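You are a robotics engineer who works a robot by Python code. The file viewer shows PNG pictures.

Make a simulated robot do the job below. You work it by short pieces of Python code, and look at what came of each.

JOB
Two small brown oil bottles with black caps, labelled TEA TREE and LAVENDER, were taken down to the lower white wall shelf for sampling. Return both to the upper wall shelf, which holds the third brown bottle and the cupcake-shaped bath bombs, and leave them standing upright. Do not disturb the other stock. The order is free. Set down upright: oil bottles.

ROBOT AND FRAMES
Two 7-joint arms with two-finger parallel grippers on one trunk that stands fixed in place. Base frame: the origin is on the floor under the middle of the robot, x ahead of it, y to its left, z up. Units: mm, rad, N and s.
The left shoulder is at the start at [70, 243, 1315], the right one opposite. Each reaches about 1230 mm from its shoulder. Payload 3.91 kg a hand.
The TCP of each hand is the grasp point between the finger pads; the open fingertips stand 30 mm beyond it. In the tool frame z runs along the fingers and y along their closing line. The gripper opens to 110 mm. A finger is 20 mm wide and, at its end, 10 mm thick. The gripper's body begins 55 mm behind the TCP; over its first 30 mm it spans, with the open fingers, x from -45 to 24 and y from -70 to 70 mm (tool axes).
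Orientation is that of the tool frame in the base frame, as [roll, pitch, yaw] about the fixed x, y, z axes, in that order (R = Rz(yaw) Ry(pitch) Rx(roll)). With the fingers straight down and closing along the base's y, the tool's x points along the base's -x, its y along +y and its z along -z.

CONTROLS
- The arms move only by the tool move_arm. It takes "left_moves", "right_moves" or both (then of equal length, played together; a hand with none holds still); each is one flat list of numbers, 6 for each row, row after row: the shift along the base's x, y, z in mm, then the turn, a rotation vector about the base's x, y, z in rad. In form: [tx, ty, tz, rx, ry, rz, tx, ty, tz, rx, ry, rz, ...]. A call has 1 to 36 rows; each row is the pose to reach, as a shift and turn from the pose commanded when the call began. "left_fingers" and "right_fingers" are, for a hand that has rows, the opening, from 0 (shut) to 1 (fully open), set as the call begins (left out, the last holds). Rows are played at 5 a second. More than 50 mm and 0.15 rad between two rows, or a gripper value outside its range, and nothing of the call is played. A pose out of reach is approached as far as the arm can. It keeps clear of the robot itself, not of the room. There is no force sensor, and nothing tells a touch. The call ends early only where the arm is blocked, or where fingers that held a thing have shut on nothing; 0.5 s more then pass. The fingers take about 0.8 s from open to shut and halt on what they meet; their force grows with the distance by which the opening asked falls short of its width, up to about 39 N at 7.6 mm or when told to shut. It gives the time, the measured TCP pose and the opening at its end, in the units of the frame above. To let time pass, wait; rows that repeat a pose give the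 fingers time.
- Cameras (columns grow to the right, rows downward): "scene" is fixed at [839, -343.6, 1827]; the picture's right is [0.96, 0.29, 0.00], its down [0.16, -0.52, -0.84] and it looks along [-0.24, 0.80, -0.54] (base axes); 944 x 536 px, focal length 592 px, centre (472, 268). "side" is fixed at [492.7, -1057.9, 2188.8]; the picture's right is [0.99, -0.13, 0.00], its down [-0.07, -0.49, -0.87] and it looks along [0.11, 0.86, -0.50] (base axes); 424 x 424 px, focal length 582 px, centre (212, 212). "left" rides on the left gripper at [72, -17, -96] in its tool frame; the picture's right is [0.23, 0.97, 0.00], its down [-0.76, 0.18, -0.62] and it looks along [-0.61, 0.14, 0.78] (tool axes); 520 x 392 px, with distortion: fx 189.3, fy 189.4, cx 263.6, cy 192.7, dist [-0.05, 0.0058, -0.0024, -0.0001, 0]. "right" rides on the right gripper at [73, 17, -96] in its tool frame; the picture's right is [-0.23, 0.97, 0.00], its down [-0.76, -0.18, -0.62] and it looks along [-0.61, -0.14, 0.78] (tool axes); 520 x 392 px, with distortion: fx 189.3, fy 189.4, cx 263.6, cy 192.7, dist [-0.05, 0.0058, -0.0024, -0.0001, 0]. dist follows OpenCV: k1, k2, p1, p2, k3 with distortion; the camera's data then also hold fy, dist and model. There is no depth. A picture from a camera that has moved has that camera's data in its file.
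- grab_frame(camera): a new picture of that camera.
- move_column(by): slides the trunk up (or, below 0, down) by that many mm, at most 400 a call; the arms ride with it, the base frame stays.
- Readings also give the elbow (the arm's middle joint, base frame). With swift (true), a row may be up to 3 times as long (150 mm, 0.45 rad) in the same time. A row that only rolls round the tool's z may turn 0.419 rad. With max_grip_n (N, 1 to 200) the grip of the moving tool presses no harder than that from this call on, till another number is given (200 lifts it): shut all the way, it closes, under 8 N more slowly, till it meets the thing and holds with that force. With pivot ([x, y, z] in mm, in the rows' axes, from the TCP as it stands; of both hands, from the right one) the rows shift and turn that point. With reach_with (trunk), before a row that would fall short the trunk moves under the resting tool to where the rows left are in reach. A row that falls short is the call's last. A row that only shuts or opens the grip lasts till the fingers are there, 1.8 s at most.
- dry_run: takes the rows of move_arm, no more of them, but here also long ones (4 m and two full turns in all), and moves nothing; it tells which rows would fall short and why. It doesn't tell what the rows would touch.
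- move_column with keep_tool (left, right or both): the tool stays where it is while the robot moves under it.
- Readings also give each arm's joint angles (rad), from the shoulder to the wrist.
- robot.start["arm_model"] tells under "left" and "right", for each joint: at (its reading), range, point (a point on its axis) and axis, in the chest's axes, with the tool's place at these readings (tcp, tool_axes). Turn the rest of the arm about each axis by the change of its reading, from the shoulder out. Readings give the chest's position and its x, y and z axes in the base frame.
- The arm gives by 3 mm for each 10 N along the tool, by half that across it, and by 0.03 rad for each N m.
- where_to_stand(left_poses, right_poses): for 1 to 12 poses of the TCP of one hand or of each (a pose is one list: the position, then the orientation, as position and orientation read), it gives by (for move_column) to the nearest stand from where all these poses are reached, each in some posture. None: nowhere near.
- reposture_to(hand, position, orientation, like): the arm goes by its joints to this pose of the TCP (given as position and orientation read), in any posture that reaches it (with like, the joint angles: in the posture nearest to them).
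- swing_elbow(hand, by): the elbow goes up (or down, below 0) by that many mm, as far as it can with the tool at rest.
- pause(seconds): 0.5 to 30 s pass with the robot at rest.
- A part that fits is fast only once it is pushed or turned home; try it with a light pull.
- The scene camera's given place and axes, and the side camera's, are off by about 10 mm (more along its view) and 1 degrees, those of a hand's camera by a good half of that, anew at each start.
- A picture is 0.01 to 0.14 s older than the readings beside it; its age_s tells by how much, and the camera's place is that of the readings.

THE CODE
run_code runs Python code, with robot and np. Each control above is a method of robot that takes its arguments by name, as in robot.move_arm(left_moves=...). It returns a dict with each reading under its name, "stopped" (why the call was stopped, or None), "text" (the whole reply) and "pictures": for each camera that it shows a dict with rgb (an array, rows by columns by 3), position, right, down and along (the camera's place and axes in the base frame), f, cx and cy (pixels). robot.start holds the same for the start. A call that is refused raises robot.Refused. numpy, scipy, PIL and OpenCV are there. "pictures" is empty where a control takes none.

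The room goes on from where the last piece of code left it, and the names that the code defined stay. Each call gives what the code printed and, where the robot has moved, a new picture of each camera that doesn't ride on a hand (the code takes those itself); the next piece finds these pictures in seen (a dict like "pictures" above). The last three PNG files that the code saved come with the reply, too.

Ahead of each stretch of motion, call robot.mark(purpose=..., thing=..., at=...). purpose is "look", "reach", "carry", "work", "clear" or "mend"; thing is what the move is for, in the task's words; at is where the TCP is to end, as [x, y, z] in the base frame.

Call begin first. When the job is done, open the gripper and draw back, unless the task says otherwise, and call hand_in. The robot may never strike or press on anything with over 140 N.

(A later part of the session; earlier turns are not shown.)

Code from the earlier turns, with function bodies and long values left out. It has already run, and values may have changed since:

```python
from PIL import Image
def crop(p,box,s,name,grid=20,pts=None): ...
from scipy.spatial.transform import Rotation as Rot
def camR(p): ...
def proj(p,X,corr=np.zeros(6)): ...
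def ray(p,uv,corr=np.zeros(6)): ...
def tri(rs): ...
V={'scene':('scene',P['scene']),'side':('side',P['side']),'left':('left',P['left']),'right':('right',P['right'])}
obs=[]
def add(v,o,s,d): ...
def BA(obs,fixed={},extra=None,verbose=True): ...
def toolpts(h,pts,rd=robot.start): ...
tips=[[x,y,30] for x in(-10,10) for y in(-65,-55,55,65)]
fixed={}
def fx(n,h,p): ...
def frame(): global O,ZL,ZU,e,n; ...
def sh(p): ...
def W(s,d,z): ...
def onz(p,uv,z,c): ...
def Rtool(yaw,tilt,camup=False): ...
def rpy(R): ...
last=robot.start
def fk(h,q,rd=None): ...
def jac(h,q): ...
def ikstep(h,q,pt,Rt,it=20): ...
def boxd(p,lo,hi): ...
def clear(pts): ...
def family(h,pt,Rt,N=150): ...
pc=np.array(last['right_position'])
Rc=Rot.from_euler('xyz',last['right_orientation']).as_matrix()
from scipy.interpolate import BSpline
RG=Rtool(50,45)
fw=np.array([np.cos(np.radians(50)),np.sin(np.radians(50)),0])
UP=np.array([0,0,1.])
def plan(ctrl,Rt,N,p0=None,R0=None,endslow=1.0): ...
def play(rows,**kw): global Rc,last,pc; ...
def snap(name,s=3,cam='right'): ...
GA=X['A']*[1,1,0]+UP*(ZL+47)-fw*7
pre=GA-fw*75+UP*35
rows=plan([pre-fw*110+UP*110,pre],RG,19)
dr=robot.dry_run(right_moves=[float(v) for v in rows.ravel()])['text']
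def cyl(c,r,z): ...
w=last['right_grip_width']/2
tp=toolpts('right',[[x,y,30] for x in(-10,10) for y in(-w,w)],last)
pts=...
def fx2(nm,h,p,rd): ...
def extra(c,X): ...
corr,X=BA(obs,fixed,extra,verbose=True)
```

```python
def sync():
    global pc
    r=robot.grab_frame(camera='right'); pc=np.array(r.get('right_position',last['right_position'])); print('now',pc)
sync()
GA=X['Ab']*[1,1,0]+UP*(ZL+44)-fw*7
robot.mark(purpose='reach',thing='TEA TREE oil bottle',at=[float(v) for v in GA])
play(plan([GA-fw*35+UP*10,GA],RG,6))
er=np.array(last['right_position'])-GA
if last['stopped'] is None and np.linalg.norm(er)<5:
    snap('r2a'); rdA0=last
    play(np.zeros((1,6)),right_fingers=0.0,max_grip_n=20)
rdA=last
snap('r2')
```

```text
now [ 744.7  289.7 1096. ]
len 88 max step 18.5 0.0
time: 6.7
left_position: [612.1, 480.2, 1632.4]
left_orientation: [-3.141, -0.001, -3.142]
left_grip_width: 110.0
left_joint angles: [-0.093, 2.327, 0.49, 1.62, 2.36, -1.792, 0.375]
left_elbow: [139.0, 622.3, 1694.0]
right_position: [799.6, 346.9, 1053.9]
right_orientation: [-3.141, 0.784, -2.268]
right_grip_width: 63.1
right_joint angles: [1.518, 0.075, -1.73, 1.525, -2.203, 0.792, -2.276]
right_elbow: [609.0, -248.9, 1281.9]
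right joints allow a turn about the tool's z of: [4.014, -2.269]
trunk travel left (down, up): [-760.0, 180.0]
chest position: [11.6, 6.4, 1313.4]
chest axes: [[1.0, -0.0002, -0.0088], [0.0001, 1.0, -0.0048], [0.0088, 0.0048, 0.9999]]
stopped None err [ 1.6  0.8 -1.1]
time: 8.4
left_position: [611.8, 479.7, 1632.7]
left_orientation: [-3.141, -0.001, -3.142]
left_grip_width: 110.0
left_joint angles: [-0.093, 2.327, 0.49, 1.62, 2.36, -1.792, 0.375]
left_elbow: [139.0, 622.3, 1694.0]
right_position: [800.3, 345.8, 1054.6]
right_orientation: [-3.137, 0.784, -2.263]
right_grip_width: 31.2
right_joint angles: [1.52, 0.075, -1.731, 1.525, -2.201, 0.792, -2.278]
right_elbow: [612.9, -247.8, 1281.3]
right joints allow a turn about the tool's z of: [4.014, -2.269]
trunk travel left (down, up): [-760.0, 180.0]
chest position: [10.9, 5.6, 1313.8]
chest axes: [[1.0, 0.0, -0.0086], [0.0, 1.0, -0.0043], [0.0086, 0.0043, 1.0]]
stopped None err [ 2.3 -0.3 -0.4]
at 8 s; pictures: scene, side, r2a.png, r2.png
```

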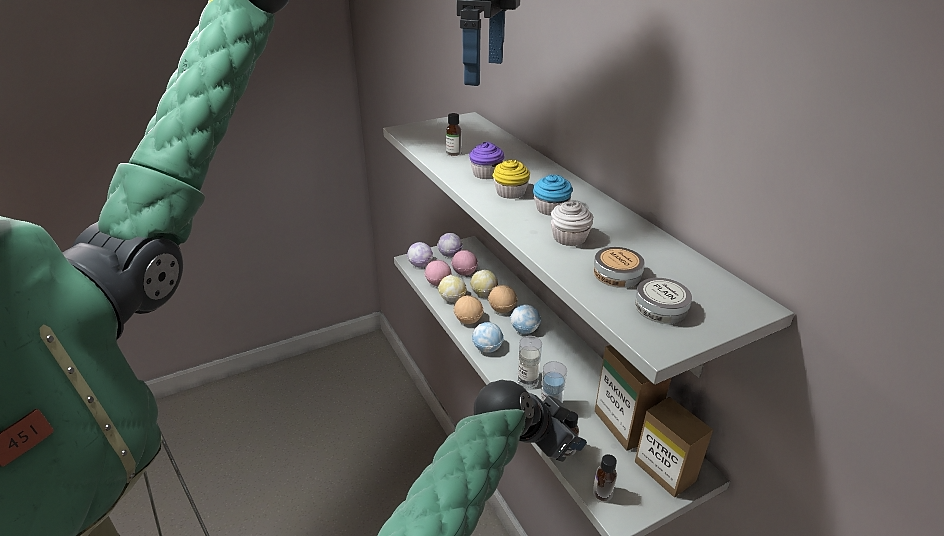

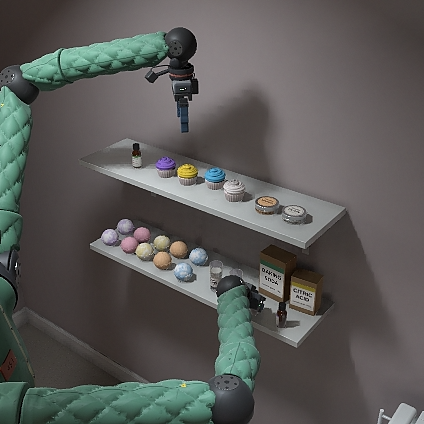

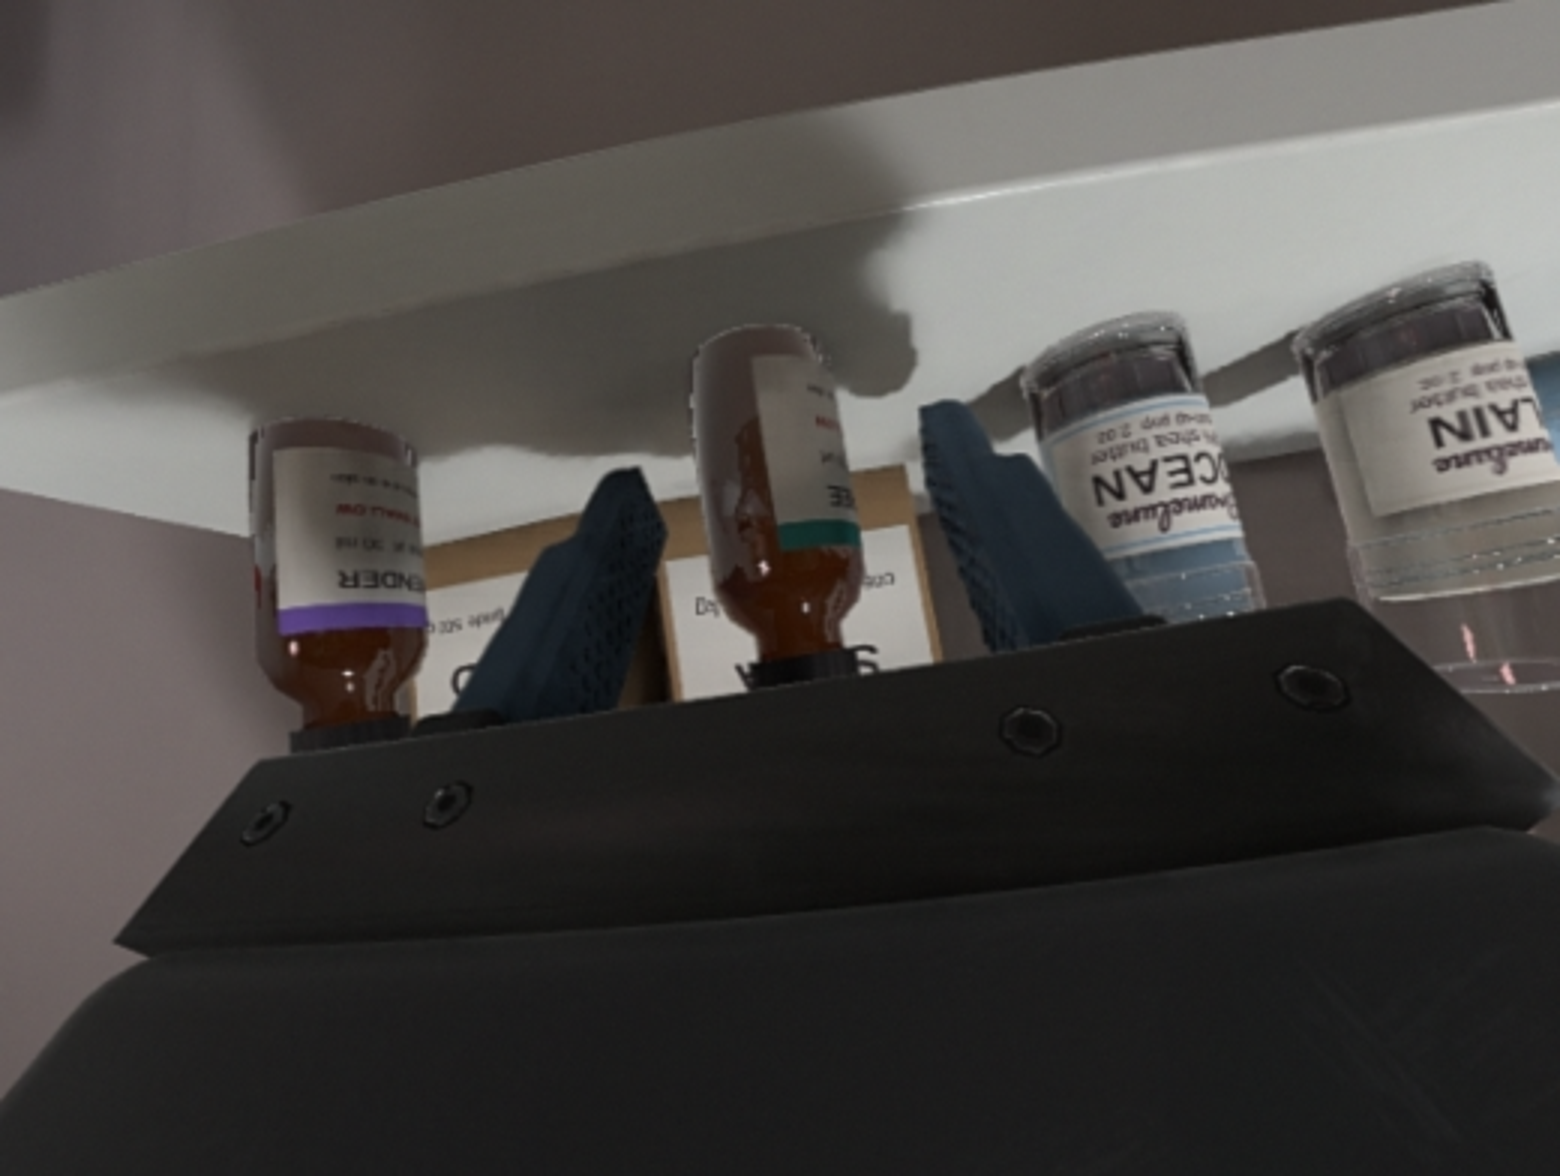

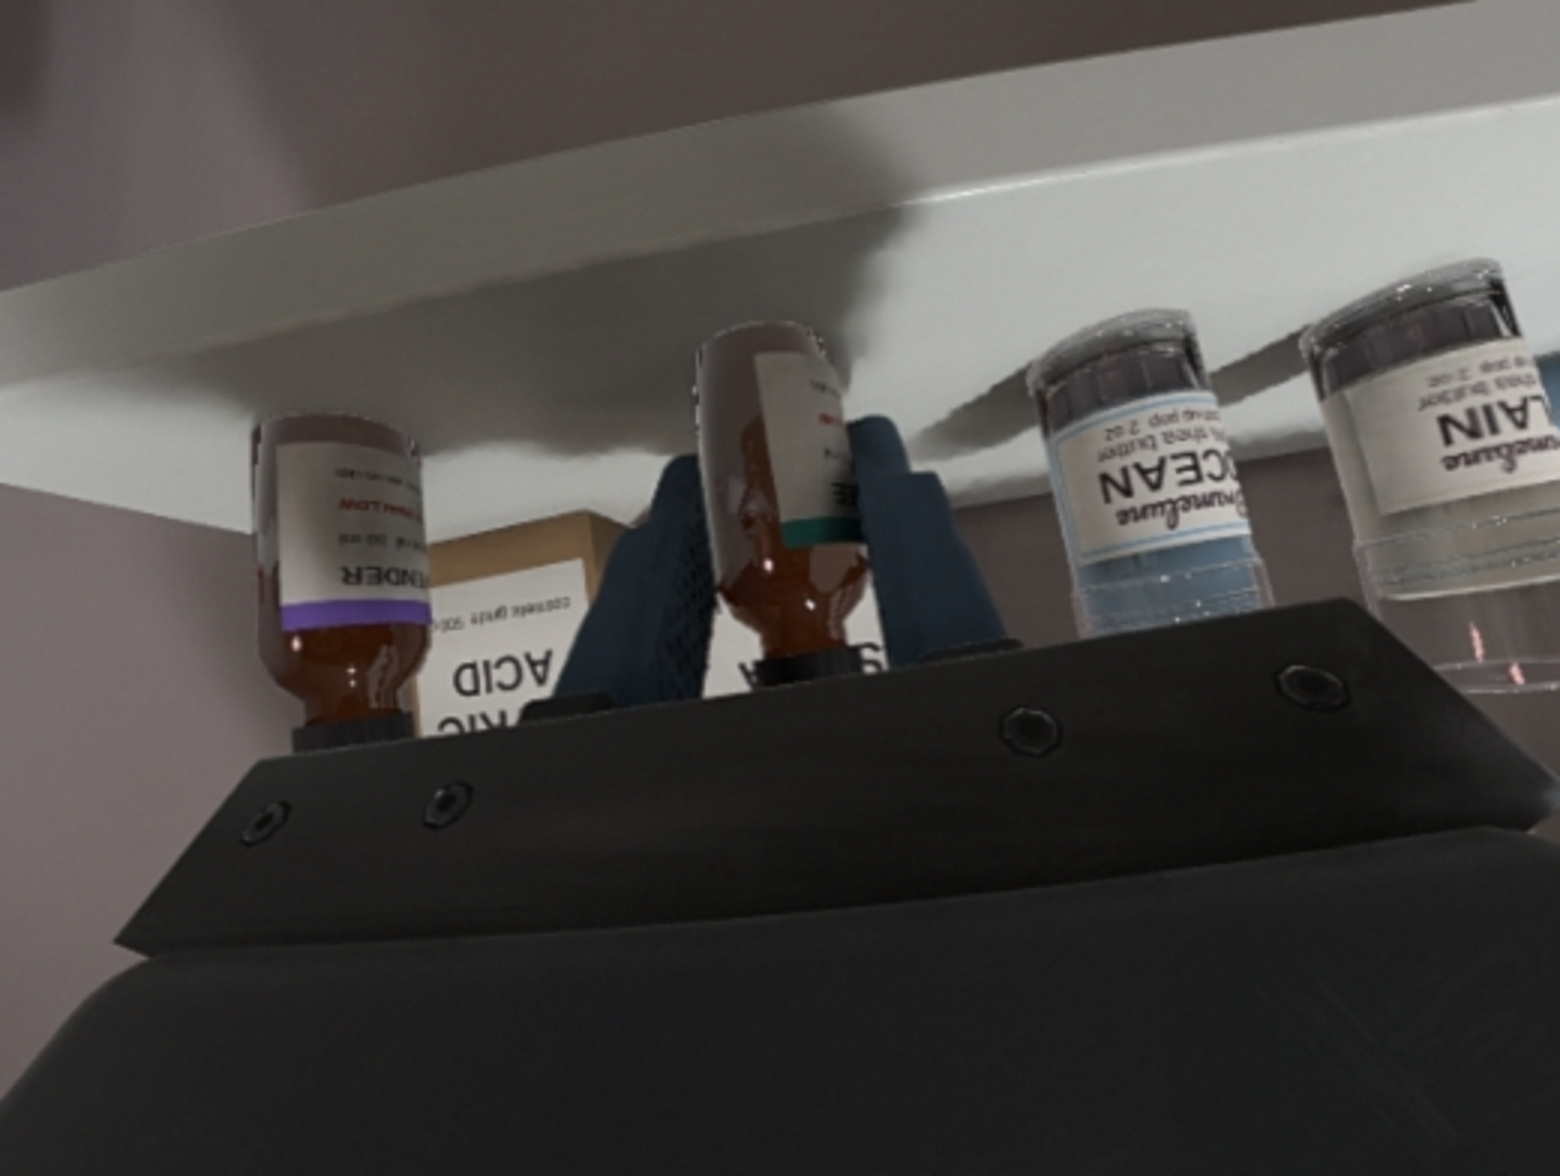

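```python
def handcloud(held=True):
    T=[[x,y,z] for x in(-10,10) for y in(-45,-25,25,45) for z in(30,0,-30)]+[[x,y,z] for x in(-45,24) for y in(-70,-35,0,35,70) for z in(-55,-85,-120)]
    T+=[[82+a,19+b,-106+c] for a in(-20,20) for b in(-15,15) for c in(-18,18)]+[[50*np.cos(a),0,-190+50*np.sin(a)] for a in np.linspace(0,6.28,12)]
    Q=np.array(T)@RG.T
    if held: Q=np.r_[Q,cyl(fw*7,16,-44),cyl(fw*7,16,8),cyl(fw*7,11,39)]
    return Q
def check(rows,held=True,extra=[]):
    Q=handcloud(held); pp=np.r_[[pc],pc+rows[:,:3]]; out=[]
    for a,b in zip(pp[:-1],pp[1:]):
        m=[1e9]*(2+len(extra))
        for t in(.33,.66,1):
            S=[sh(q) for q in Q+a+(b-a)*t]
            for i,(lo,hi) in enumerate([([-900,0,ZU-20],[0,240,ZU]),([-220,48,ZU],[-50,124,ZU+30])]+extra):
                m[i]=min(m[i],min(boxd(s,lo,hi) for s in S))
        out.append(m)
    print(np.round(out).astype(int).T); return np.array(out)
PA=W(-142,170,ZU+44)-fw*7
rows=plan([GA+UP*55-fw*5,W(-172,-85,ZL+190),W(-150,-95,ZU+135),PA+UP*75-fw*10,PA+UP*18],RG,24)
c=check(rows)
dr=robot.dry_run(right_moves=[float(v) for v in rows.ravel()])['text']; print(dr)
if dr.startswith('every') and c[:-4].min()>28:
    robot.mark(purpose='carry',thing='TEA TREE oil bottle',at=[float(v) for v in PA])
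    play(rows); snap('r3')
```

```text
len 703 max step 37.4 0.0
[[129 120 111 105 100 100  92  82  70  68  58  57  60  60  67  77  82  78
   70  59  45  31  21  18]
 [176 168 158 151 149 149 141 134 122 118 108 104  99  90  73  57  52  48
   40  29  22  22  27  29]]
every row is in reach
time: 10.0
left_position: [609.2, 478.4, 1634.1]
left_orientation: [3.14, 0.0, -3.142]
left_grip_width: 110.0
left_joint angles: [-0.094, 2.327, 0.489, 1.618, 2.36, -1.792, 0.374]
left_elbow: [137.8, 623.9, 1696.0]
right_position: [747.9, 288.2, 1177.2]
right_orientation: [-3.14, 0.788, -2.264]
right_grip_width: 18.2
right_joint angles: [1.658, 0.204, -1.66, 1.765, -2.108, 0.915, -2.231]
right_elbow: [604.3, -316.4, 1359.6]
right joints allow a turn about the tool's z of: [4.887, -2.269]
trunk travel left (down, up): [-759.0, 181.0]
chest position: [10.0, 4.2, 1312.5]
chest axes: [[1.0, 0.0005, -0.0077], [-0.0005, 1.0, -0.0028], [0.0077, 0.0028, 1.0]]
stopped in row 7 (right hand): the held thing left the tool; the commanded pose is now the measured one
stopped stopped in row 7 (right hand): the held thing left the tool; the commanded pose is now the measured one err [-170.3 -124.2 -244. ]
at 10 s; pictures: scene, side, r3.png
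```

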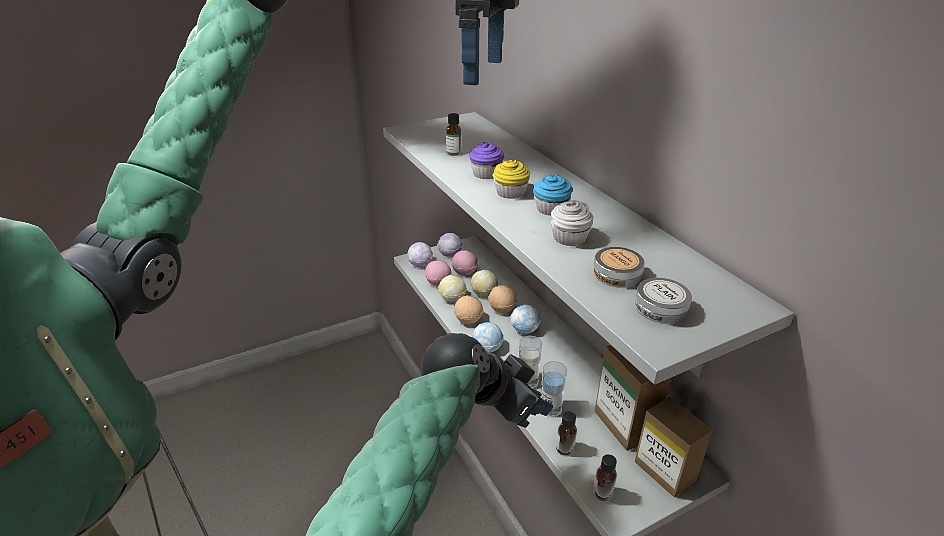

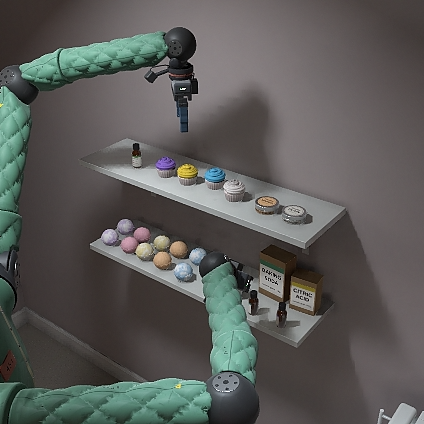

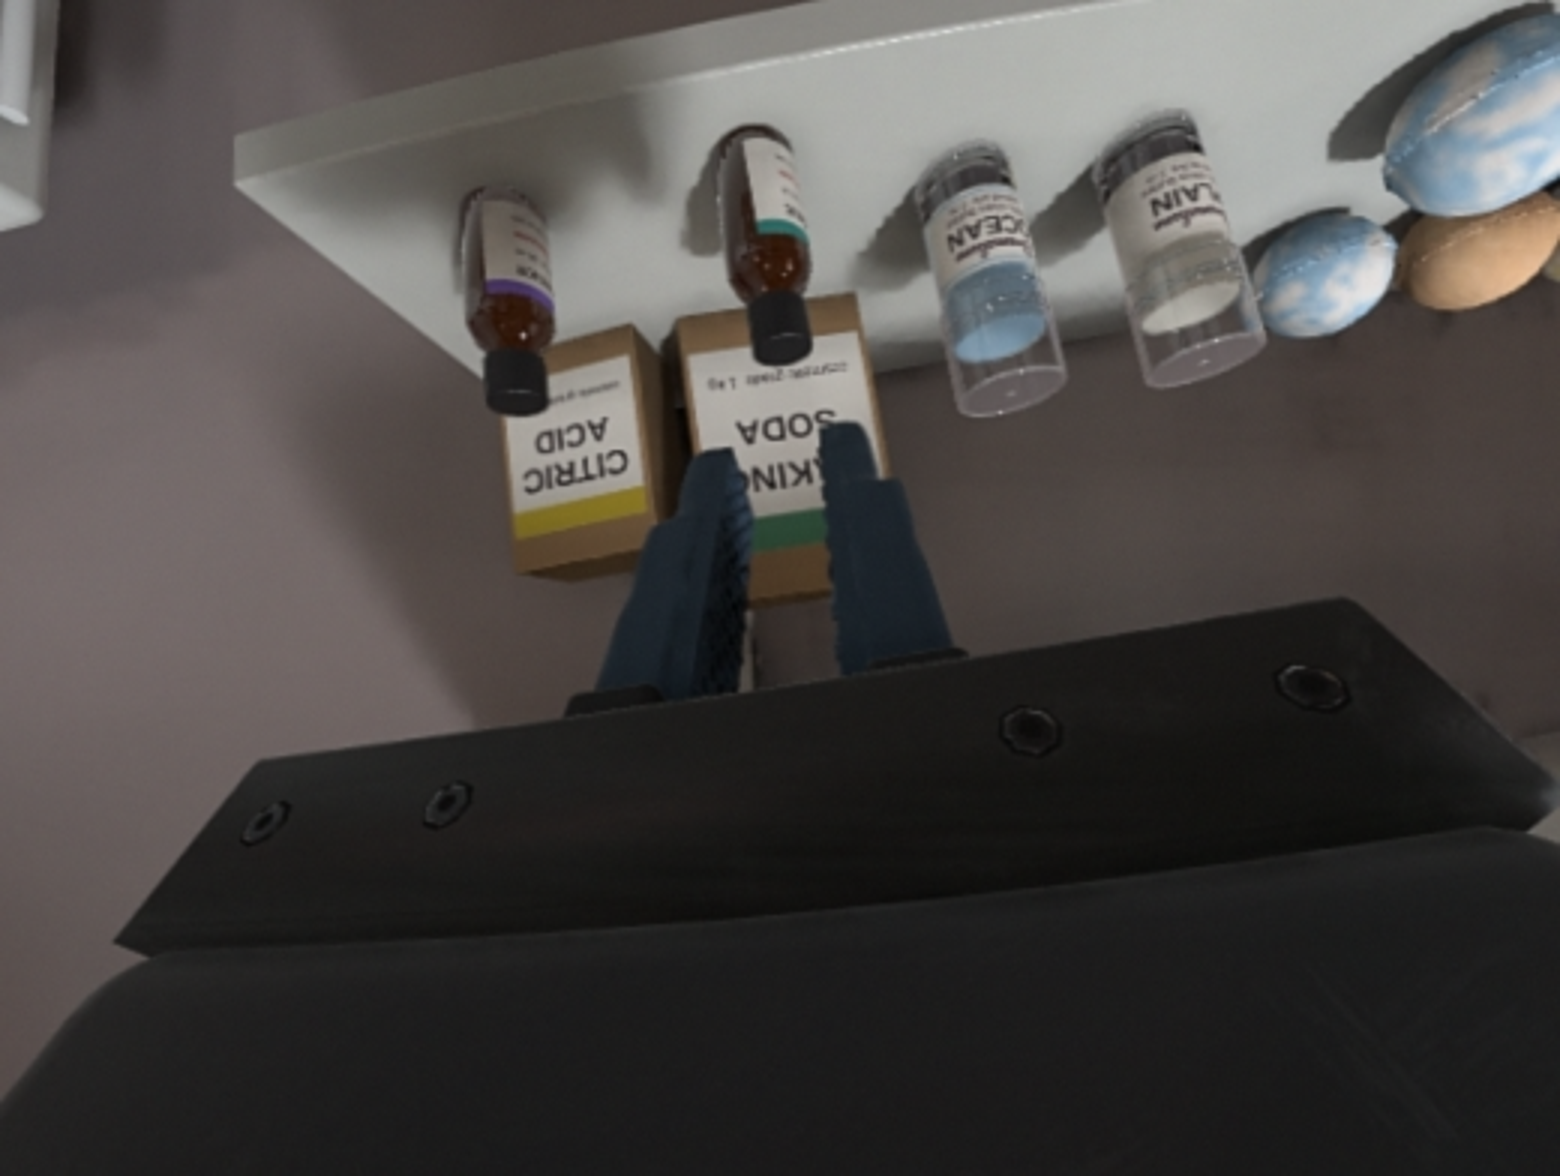

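```python
r=robot.grab_frame(camera='right'); print(r['text'], [k for k in r])
pc=np.array(last['right_position']); Rc=Rot.from_euler('xyz',last['right_orientation']).as_matrix()
p=r['pictures']['right']; V['r3b']=('right',p)
pts=np.r_[cyl(X['A'],15.5,ZL),cyl(X['A'],10.5,X['A'][2]),cyl(X['B'],15.5,ZL),cyl(X['B'],10.5,X['B'][2])]
crop(p,(140,20,340,230),5,'a.png',pts=proj(p,pts,corr['right'])-.5)
s=robot.grab_frame(camera='scene')['pictures']['scene']
crop(s,(510,395,630,510),9,'b.png',pts=proj(s,pts,corr['scene'])-.5)
a=Image.fromarray(np.hstack([V[k][1]['rgb'][95:240,205:320] for k in('r2a','r2')])); a.resize((a.width*6,a.height*6),Image.BICUBIC).save('c.png')
print(V['r2'][1]['age_s'],V['r3'][1]['age_s'])
```

```text
taken ['stopped', 'text', 'taken', 'pictures']
0.127 0.128
at 11 s; pictures: a.png, b.png, c.png
```

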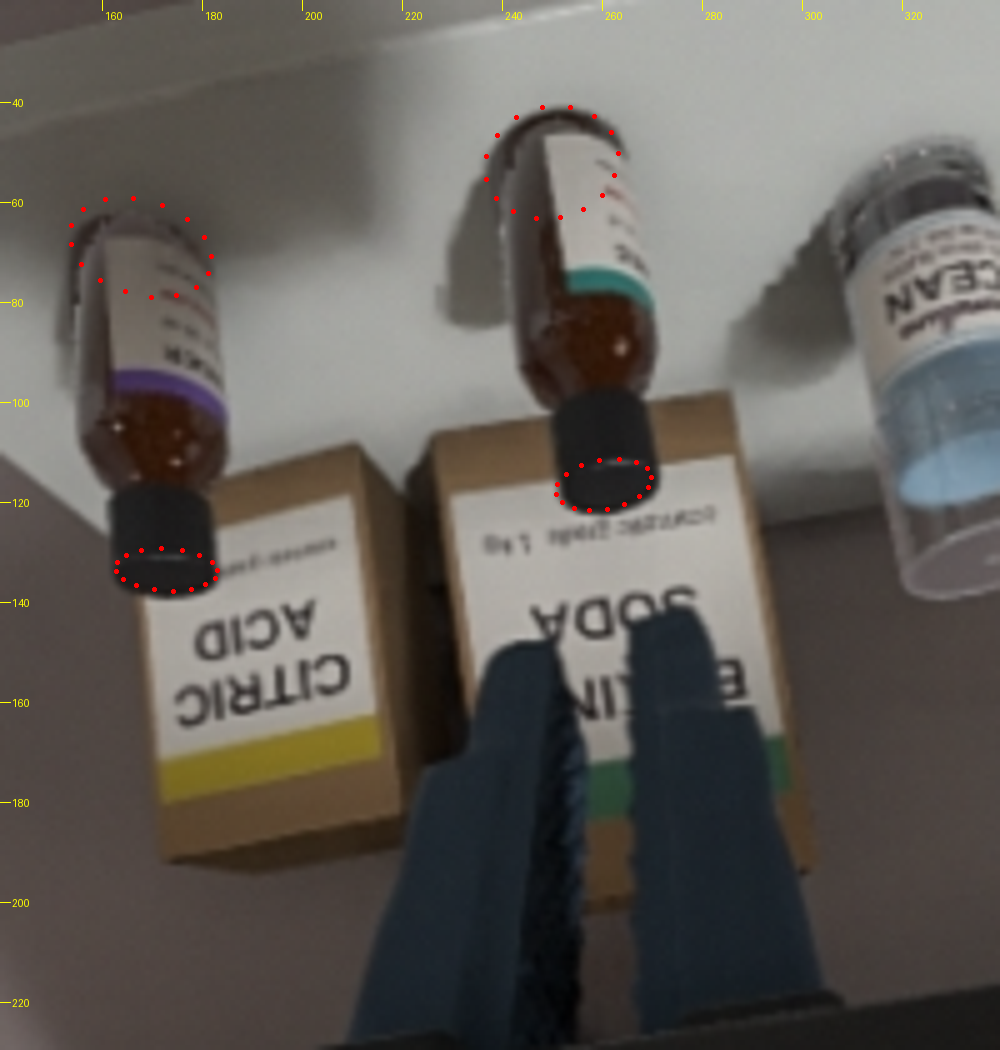

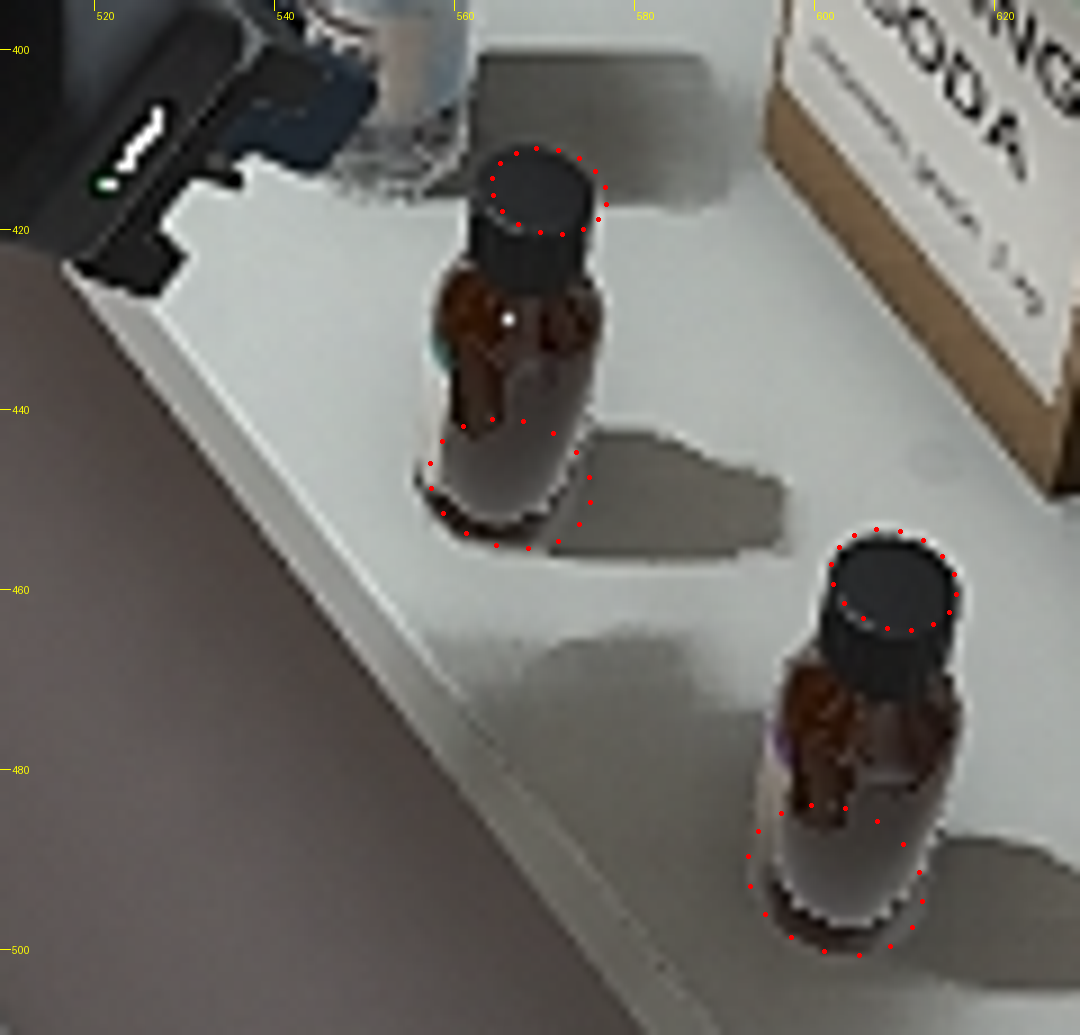

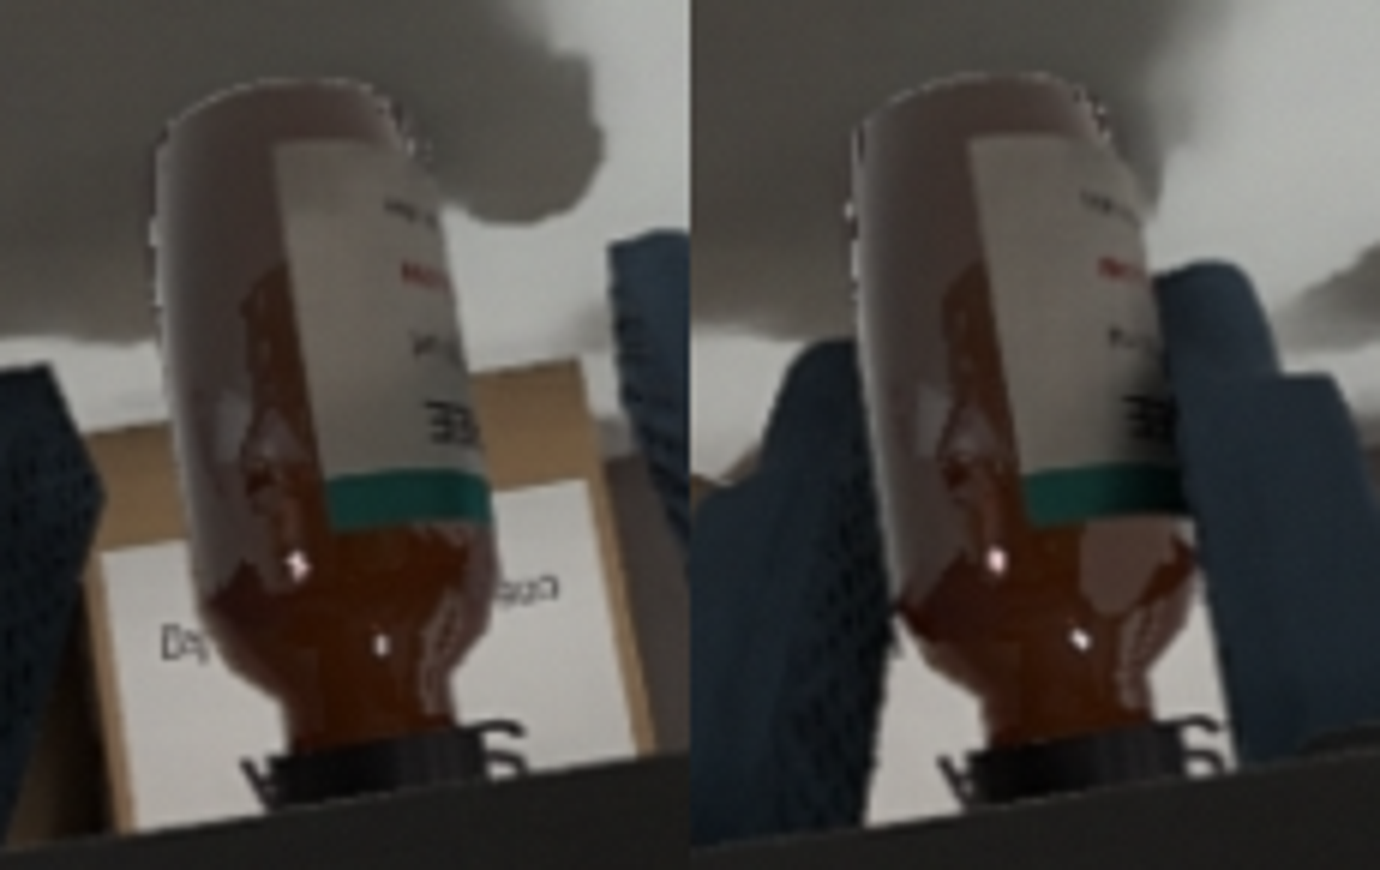

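```python
def play(rows,**kw):
    global pc,Rc,last
    r=robot.move_arm(right_moves=[float(v) for v in np.ravel(rows)],**kw); last=r
    if r['stopped']:
        pc=np.array(r['right_position']); Rc=Rot.from_euler('xyz',r['right_orientation']).as_matrix()
    else:
        pc=pc+rows[-1][:3]; Rc=Rot.from_rotvec(rows[-1][3:]).as_matrix()@Rc
    print('t',r['time'],r['right_position'],r['right_orientation'],'grip',r['right_grip_width'],'elbow',r['right_elbow'],r['right_joint angles'],'stopped',r['stopped'],'err',(np.array(r['right_position'])-pc).round(1))
    return r
HG=42
GA=X['Ab']*[1,1,0]+np.array([-2.0,-1.4,0])+UP*(ZL+HG)-fw*7
robot.mark(purpose='mend',thing='TEA TREE oil bottle',at=[float(v) for v in GA])
play(plan([GA-fw*58+UP*32],RG,5),right_fingers=0.55,max_grip_n=200)
if last['right_grip_width']>55 and not last['stopped']:
    play(plan([GA-fw*32+UP*8,GA],RG,5))
    if not last['stopped']:
        snap('r4a')
        play(np.zeros((1,6)),right_fingers=0.0)
rdA=last
snap('r4')
```

```text
len 94 max step 23.4 0.001
t 11.9 [761.5, 301.7, 1083.6] [-3.136, 0.78, -2.264] grip 60.5 elbow [607.9, -295.5, 1299.7] [1.555, 0.171, -1.719, 1.7, -2.225, 0.855, -2.208] stopped None err [ 2.7  1.4 -1.4]
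len 67 max step 16.7 0.0
t 13.3 [796.9, 344.7, 1052.5] [-3.136, 0.78, -2.264] grip 60.5 elbow [610.3, -246.0, 1278.0] [1.52, 0.077, -1.735, 1.532, -2.204, 0.798, -2.269] stopped None err [ 0.9  0.  -0.5]
t 14.6 [797.0, 344.8, 1053.0] [-3.133, 0.786, -2.269] grip 30.9 elbow [610.3, -246.0, 1278.0] [1.52, 0.077, -1.733, 1.534, -2.218, 0.803, -2.255] stopped None err [1.  0.1 0. ]
at 15 s; pictures: scene, side, r4a.png, r4.png
```

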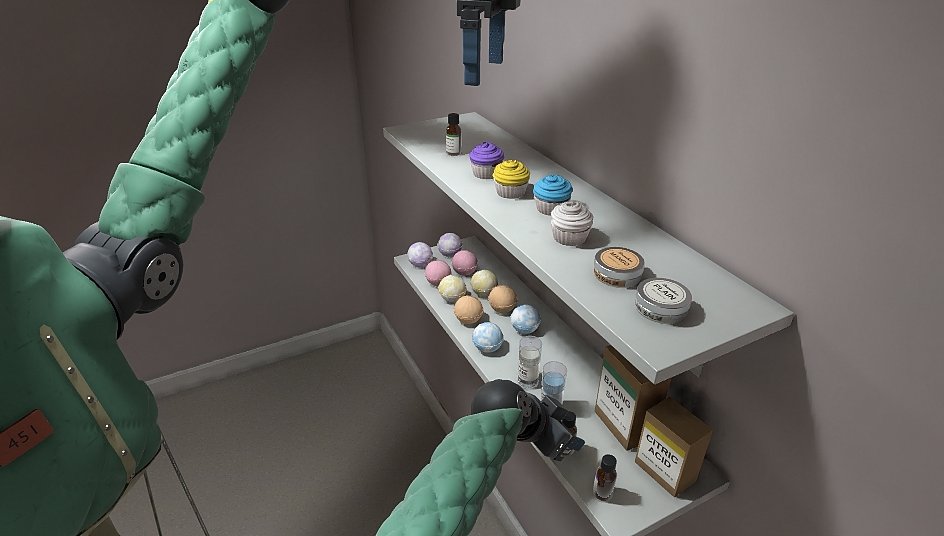

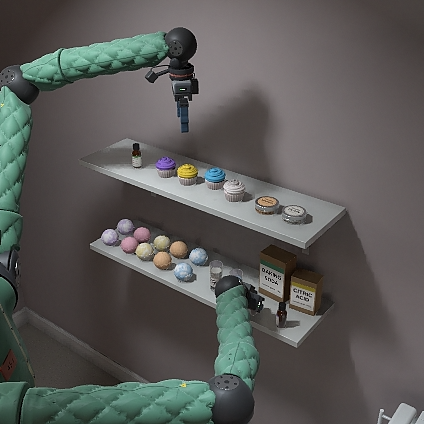

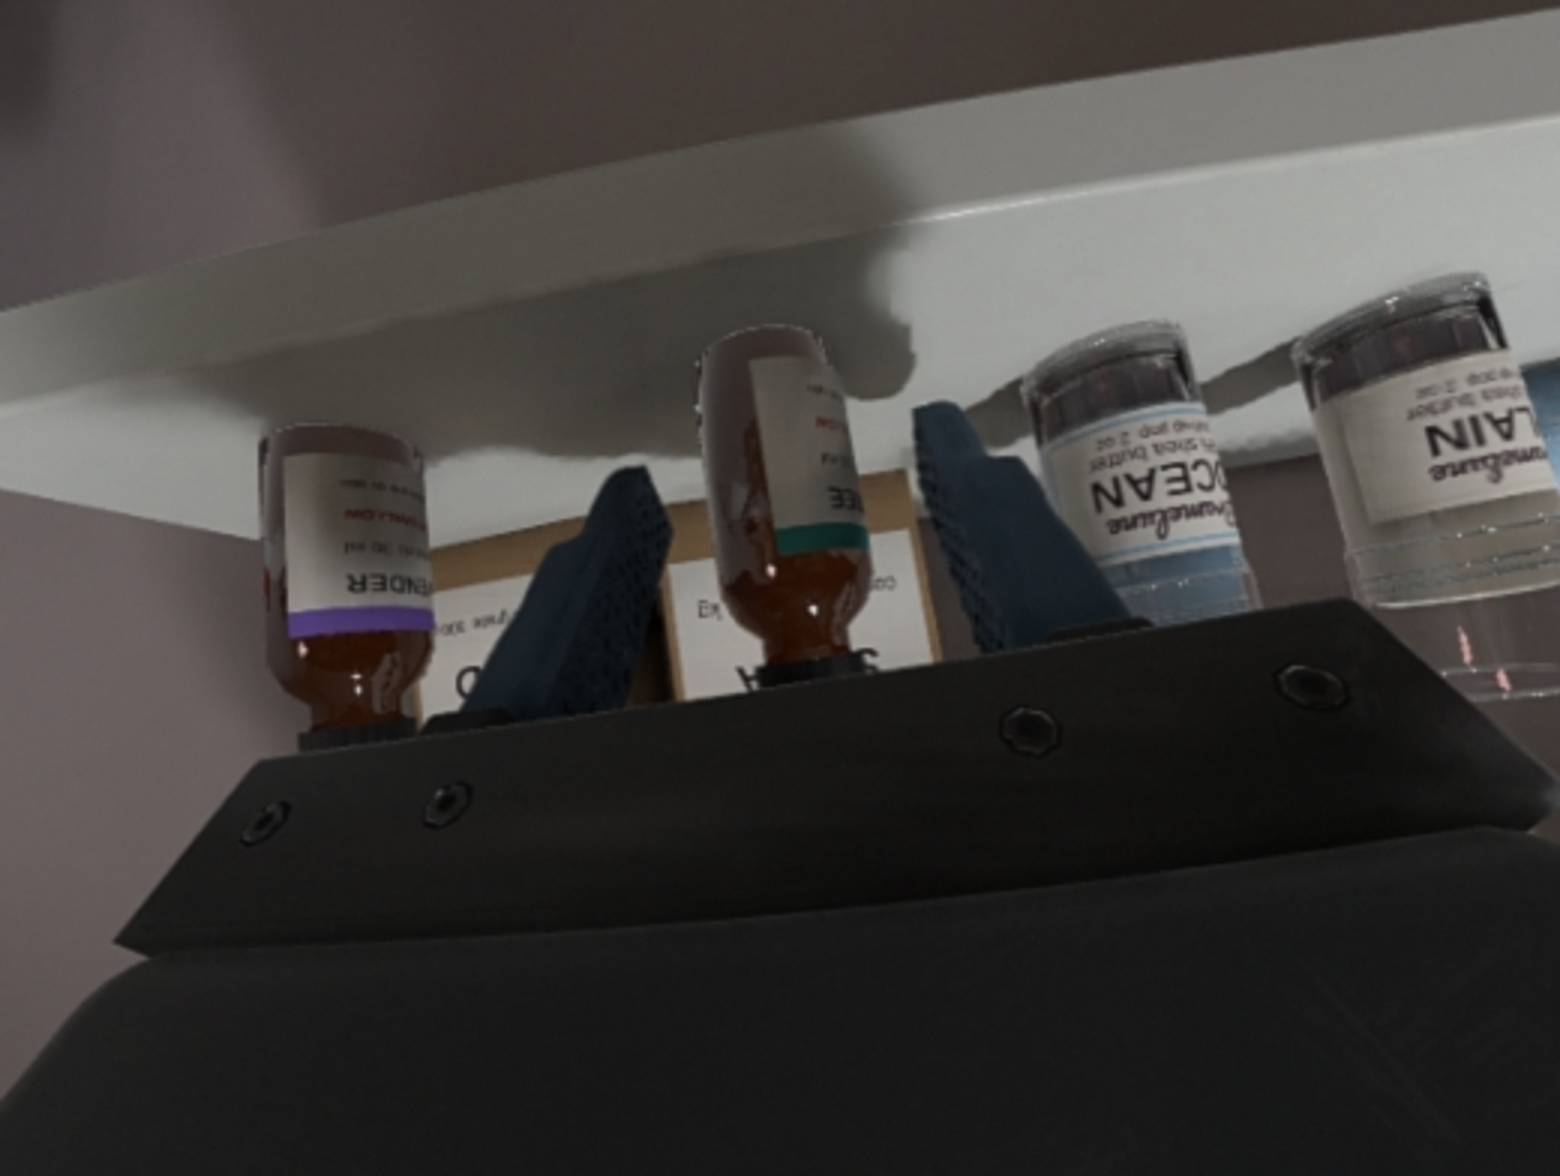

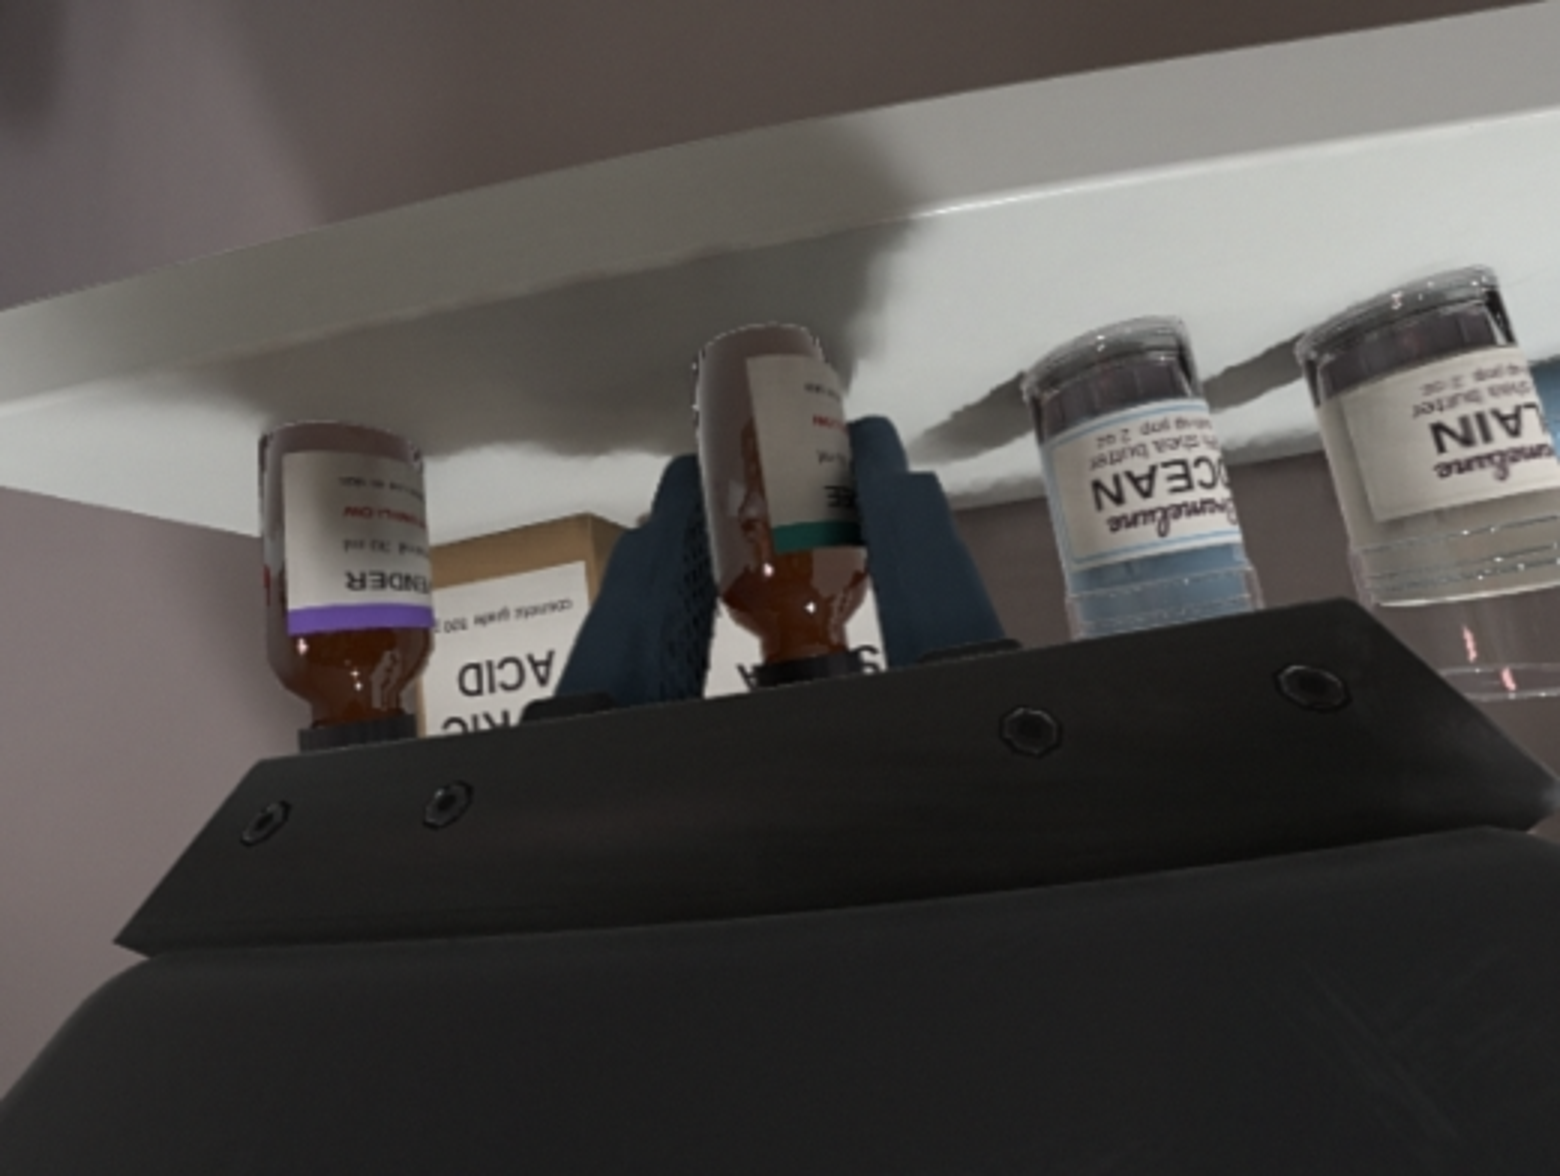

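```python
PA=W(-142,170,ZU+HG)-fw*7
robot.mark(purpose='carry',thing='TEA TREE oil bottle',at=[float(v) for v in PA])
play(plan([GA+UP*20],RG,3))
snap('r5')
```

```text
len 20 max step 7.9 0.0
t 15.5 [796.2, 343.5, 1072.7] [-3.133, 0.786, -2.269] grip 30.9 elbow [615.1, -248.7, 1294.5] [1.541, 0.079, -1.724, 1.543, -2.194, 0.815, -2.262] stopped None err [ 0.2 -1.2 -0.3]
at 16 s; pictures: scene, side, r5.png
```

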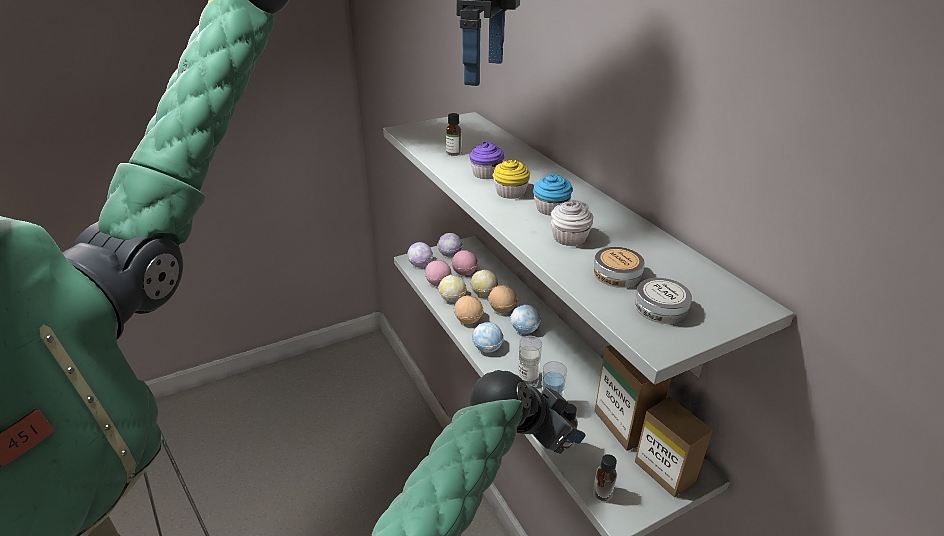

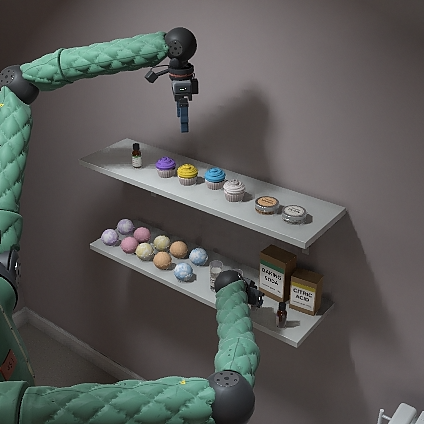

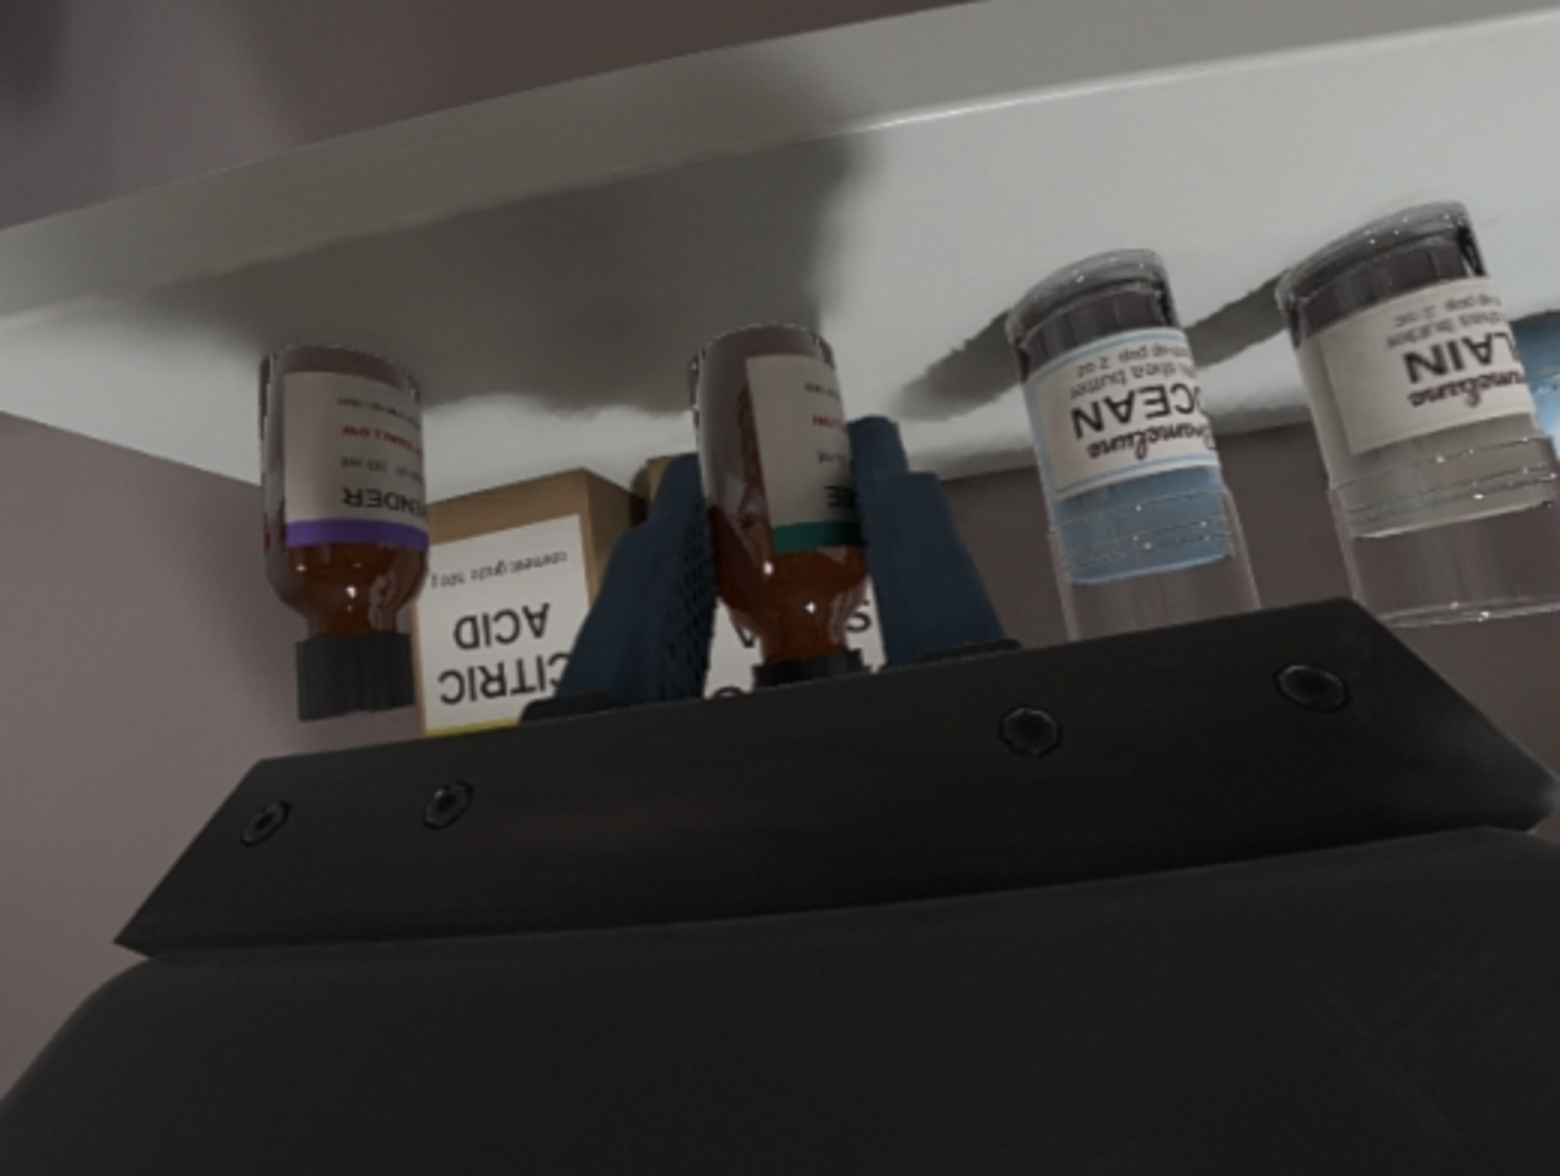

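```python
rows=plan([GA+UP*60-fw*8,W(-172,-85,ZL+190),W(-150,-95,ZU+145),PA+UP*88-fw*10,PA+UP*20],RG,26)
c=check(rows)
dr=robot.dry_run(right_moves=[float(v) for v in rows.ravel()])['text']; print(dr)
if dr.startswith('every') and c[:-5].min()>28:
    robot.mark(purpose='carry',thing='TEA TREE oil bottle',at=[float(v) for v in PA])
    play(rows); snap('r6')
```

```text
len 702 max step 34.5 0.0
[[117 112 106 105 101 101  93  83  72  68  60  58  58  63  66  76  87  93
   89  82  72  58  43  29  21  18]
 [166 160 156 150 149 150 142 135 124 118 112 106 103 100  92  80  68  63
   59  52  42  29  25  25  28  29]]
every row is in reach
t 21.6 [919.0, 412.8, 1421.0] [-3.133, 0.783, -2.269] grip 30.9 elbow [579.3, -121.9, 1455.6] [1.836, -0.152, -1.463, 0.953, -1.627, 1.012, -2.831] stopped None err [ 0.8  0.4 -0.2]
at 22 s; pictures: scene, side, r6.png
```

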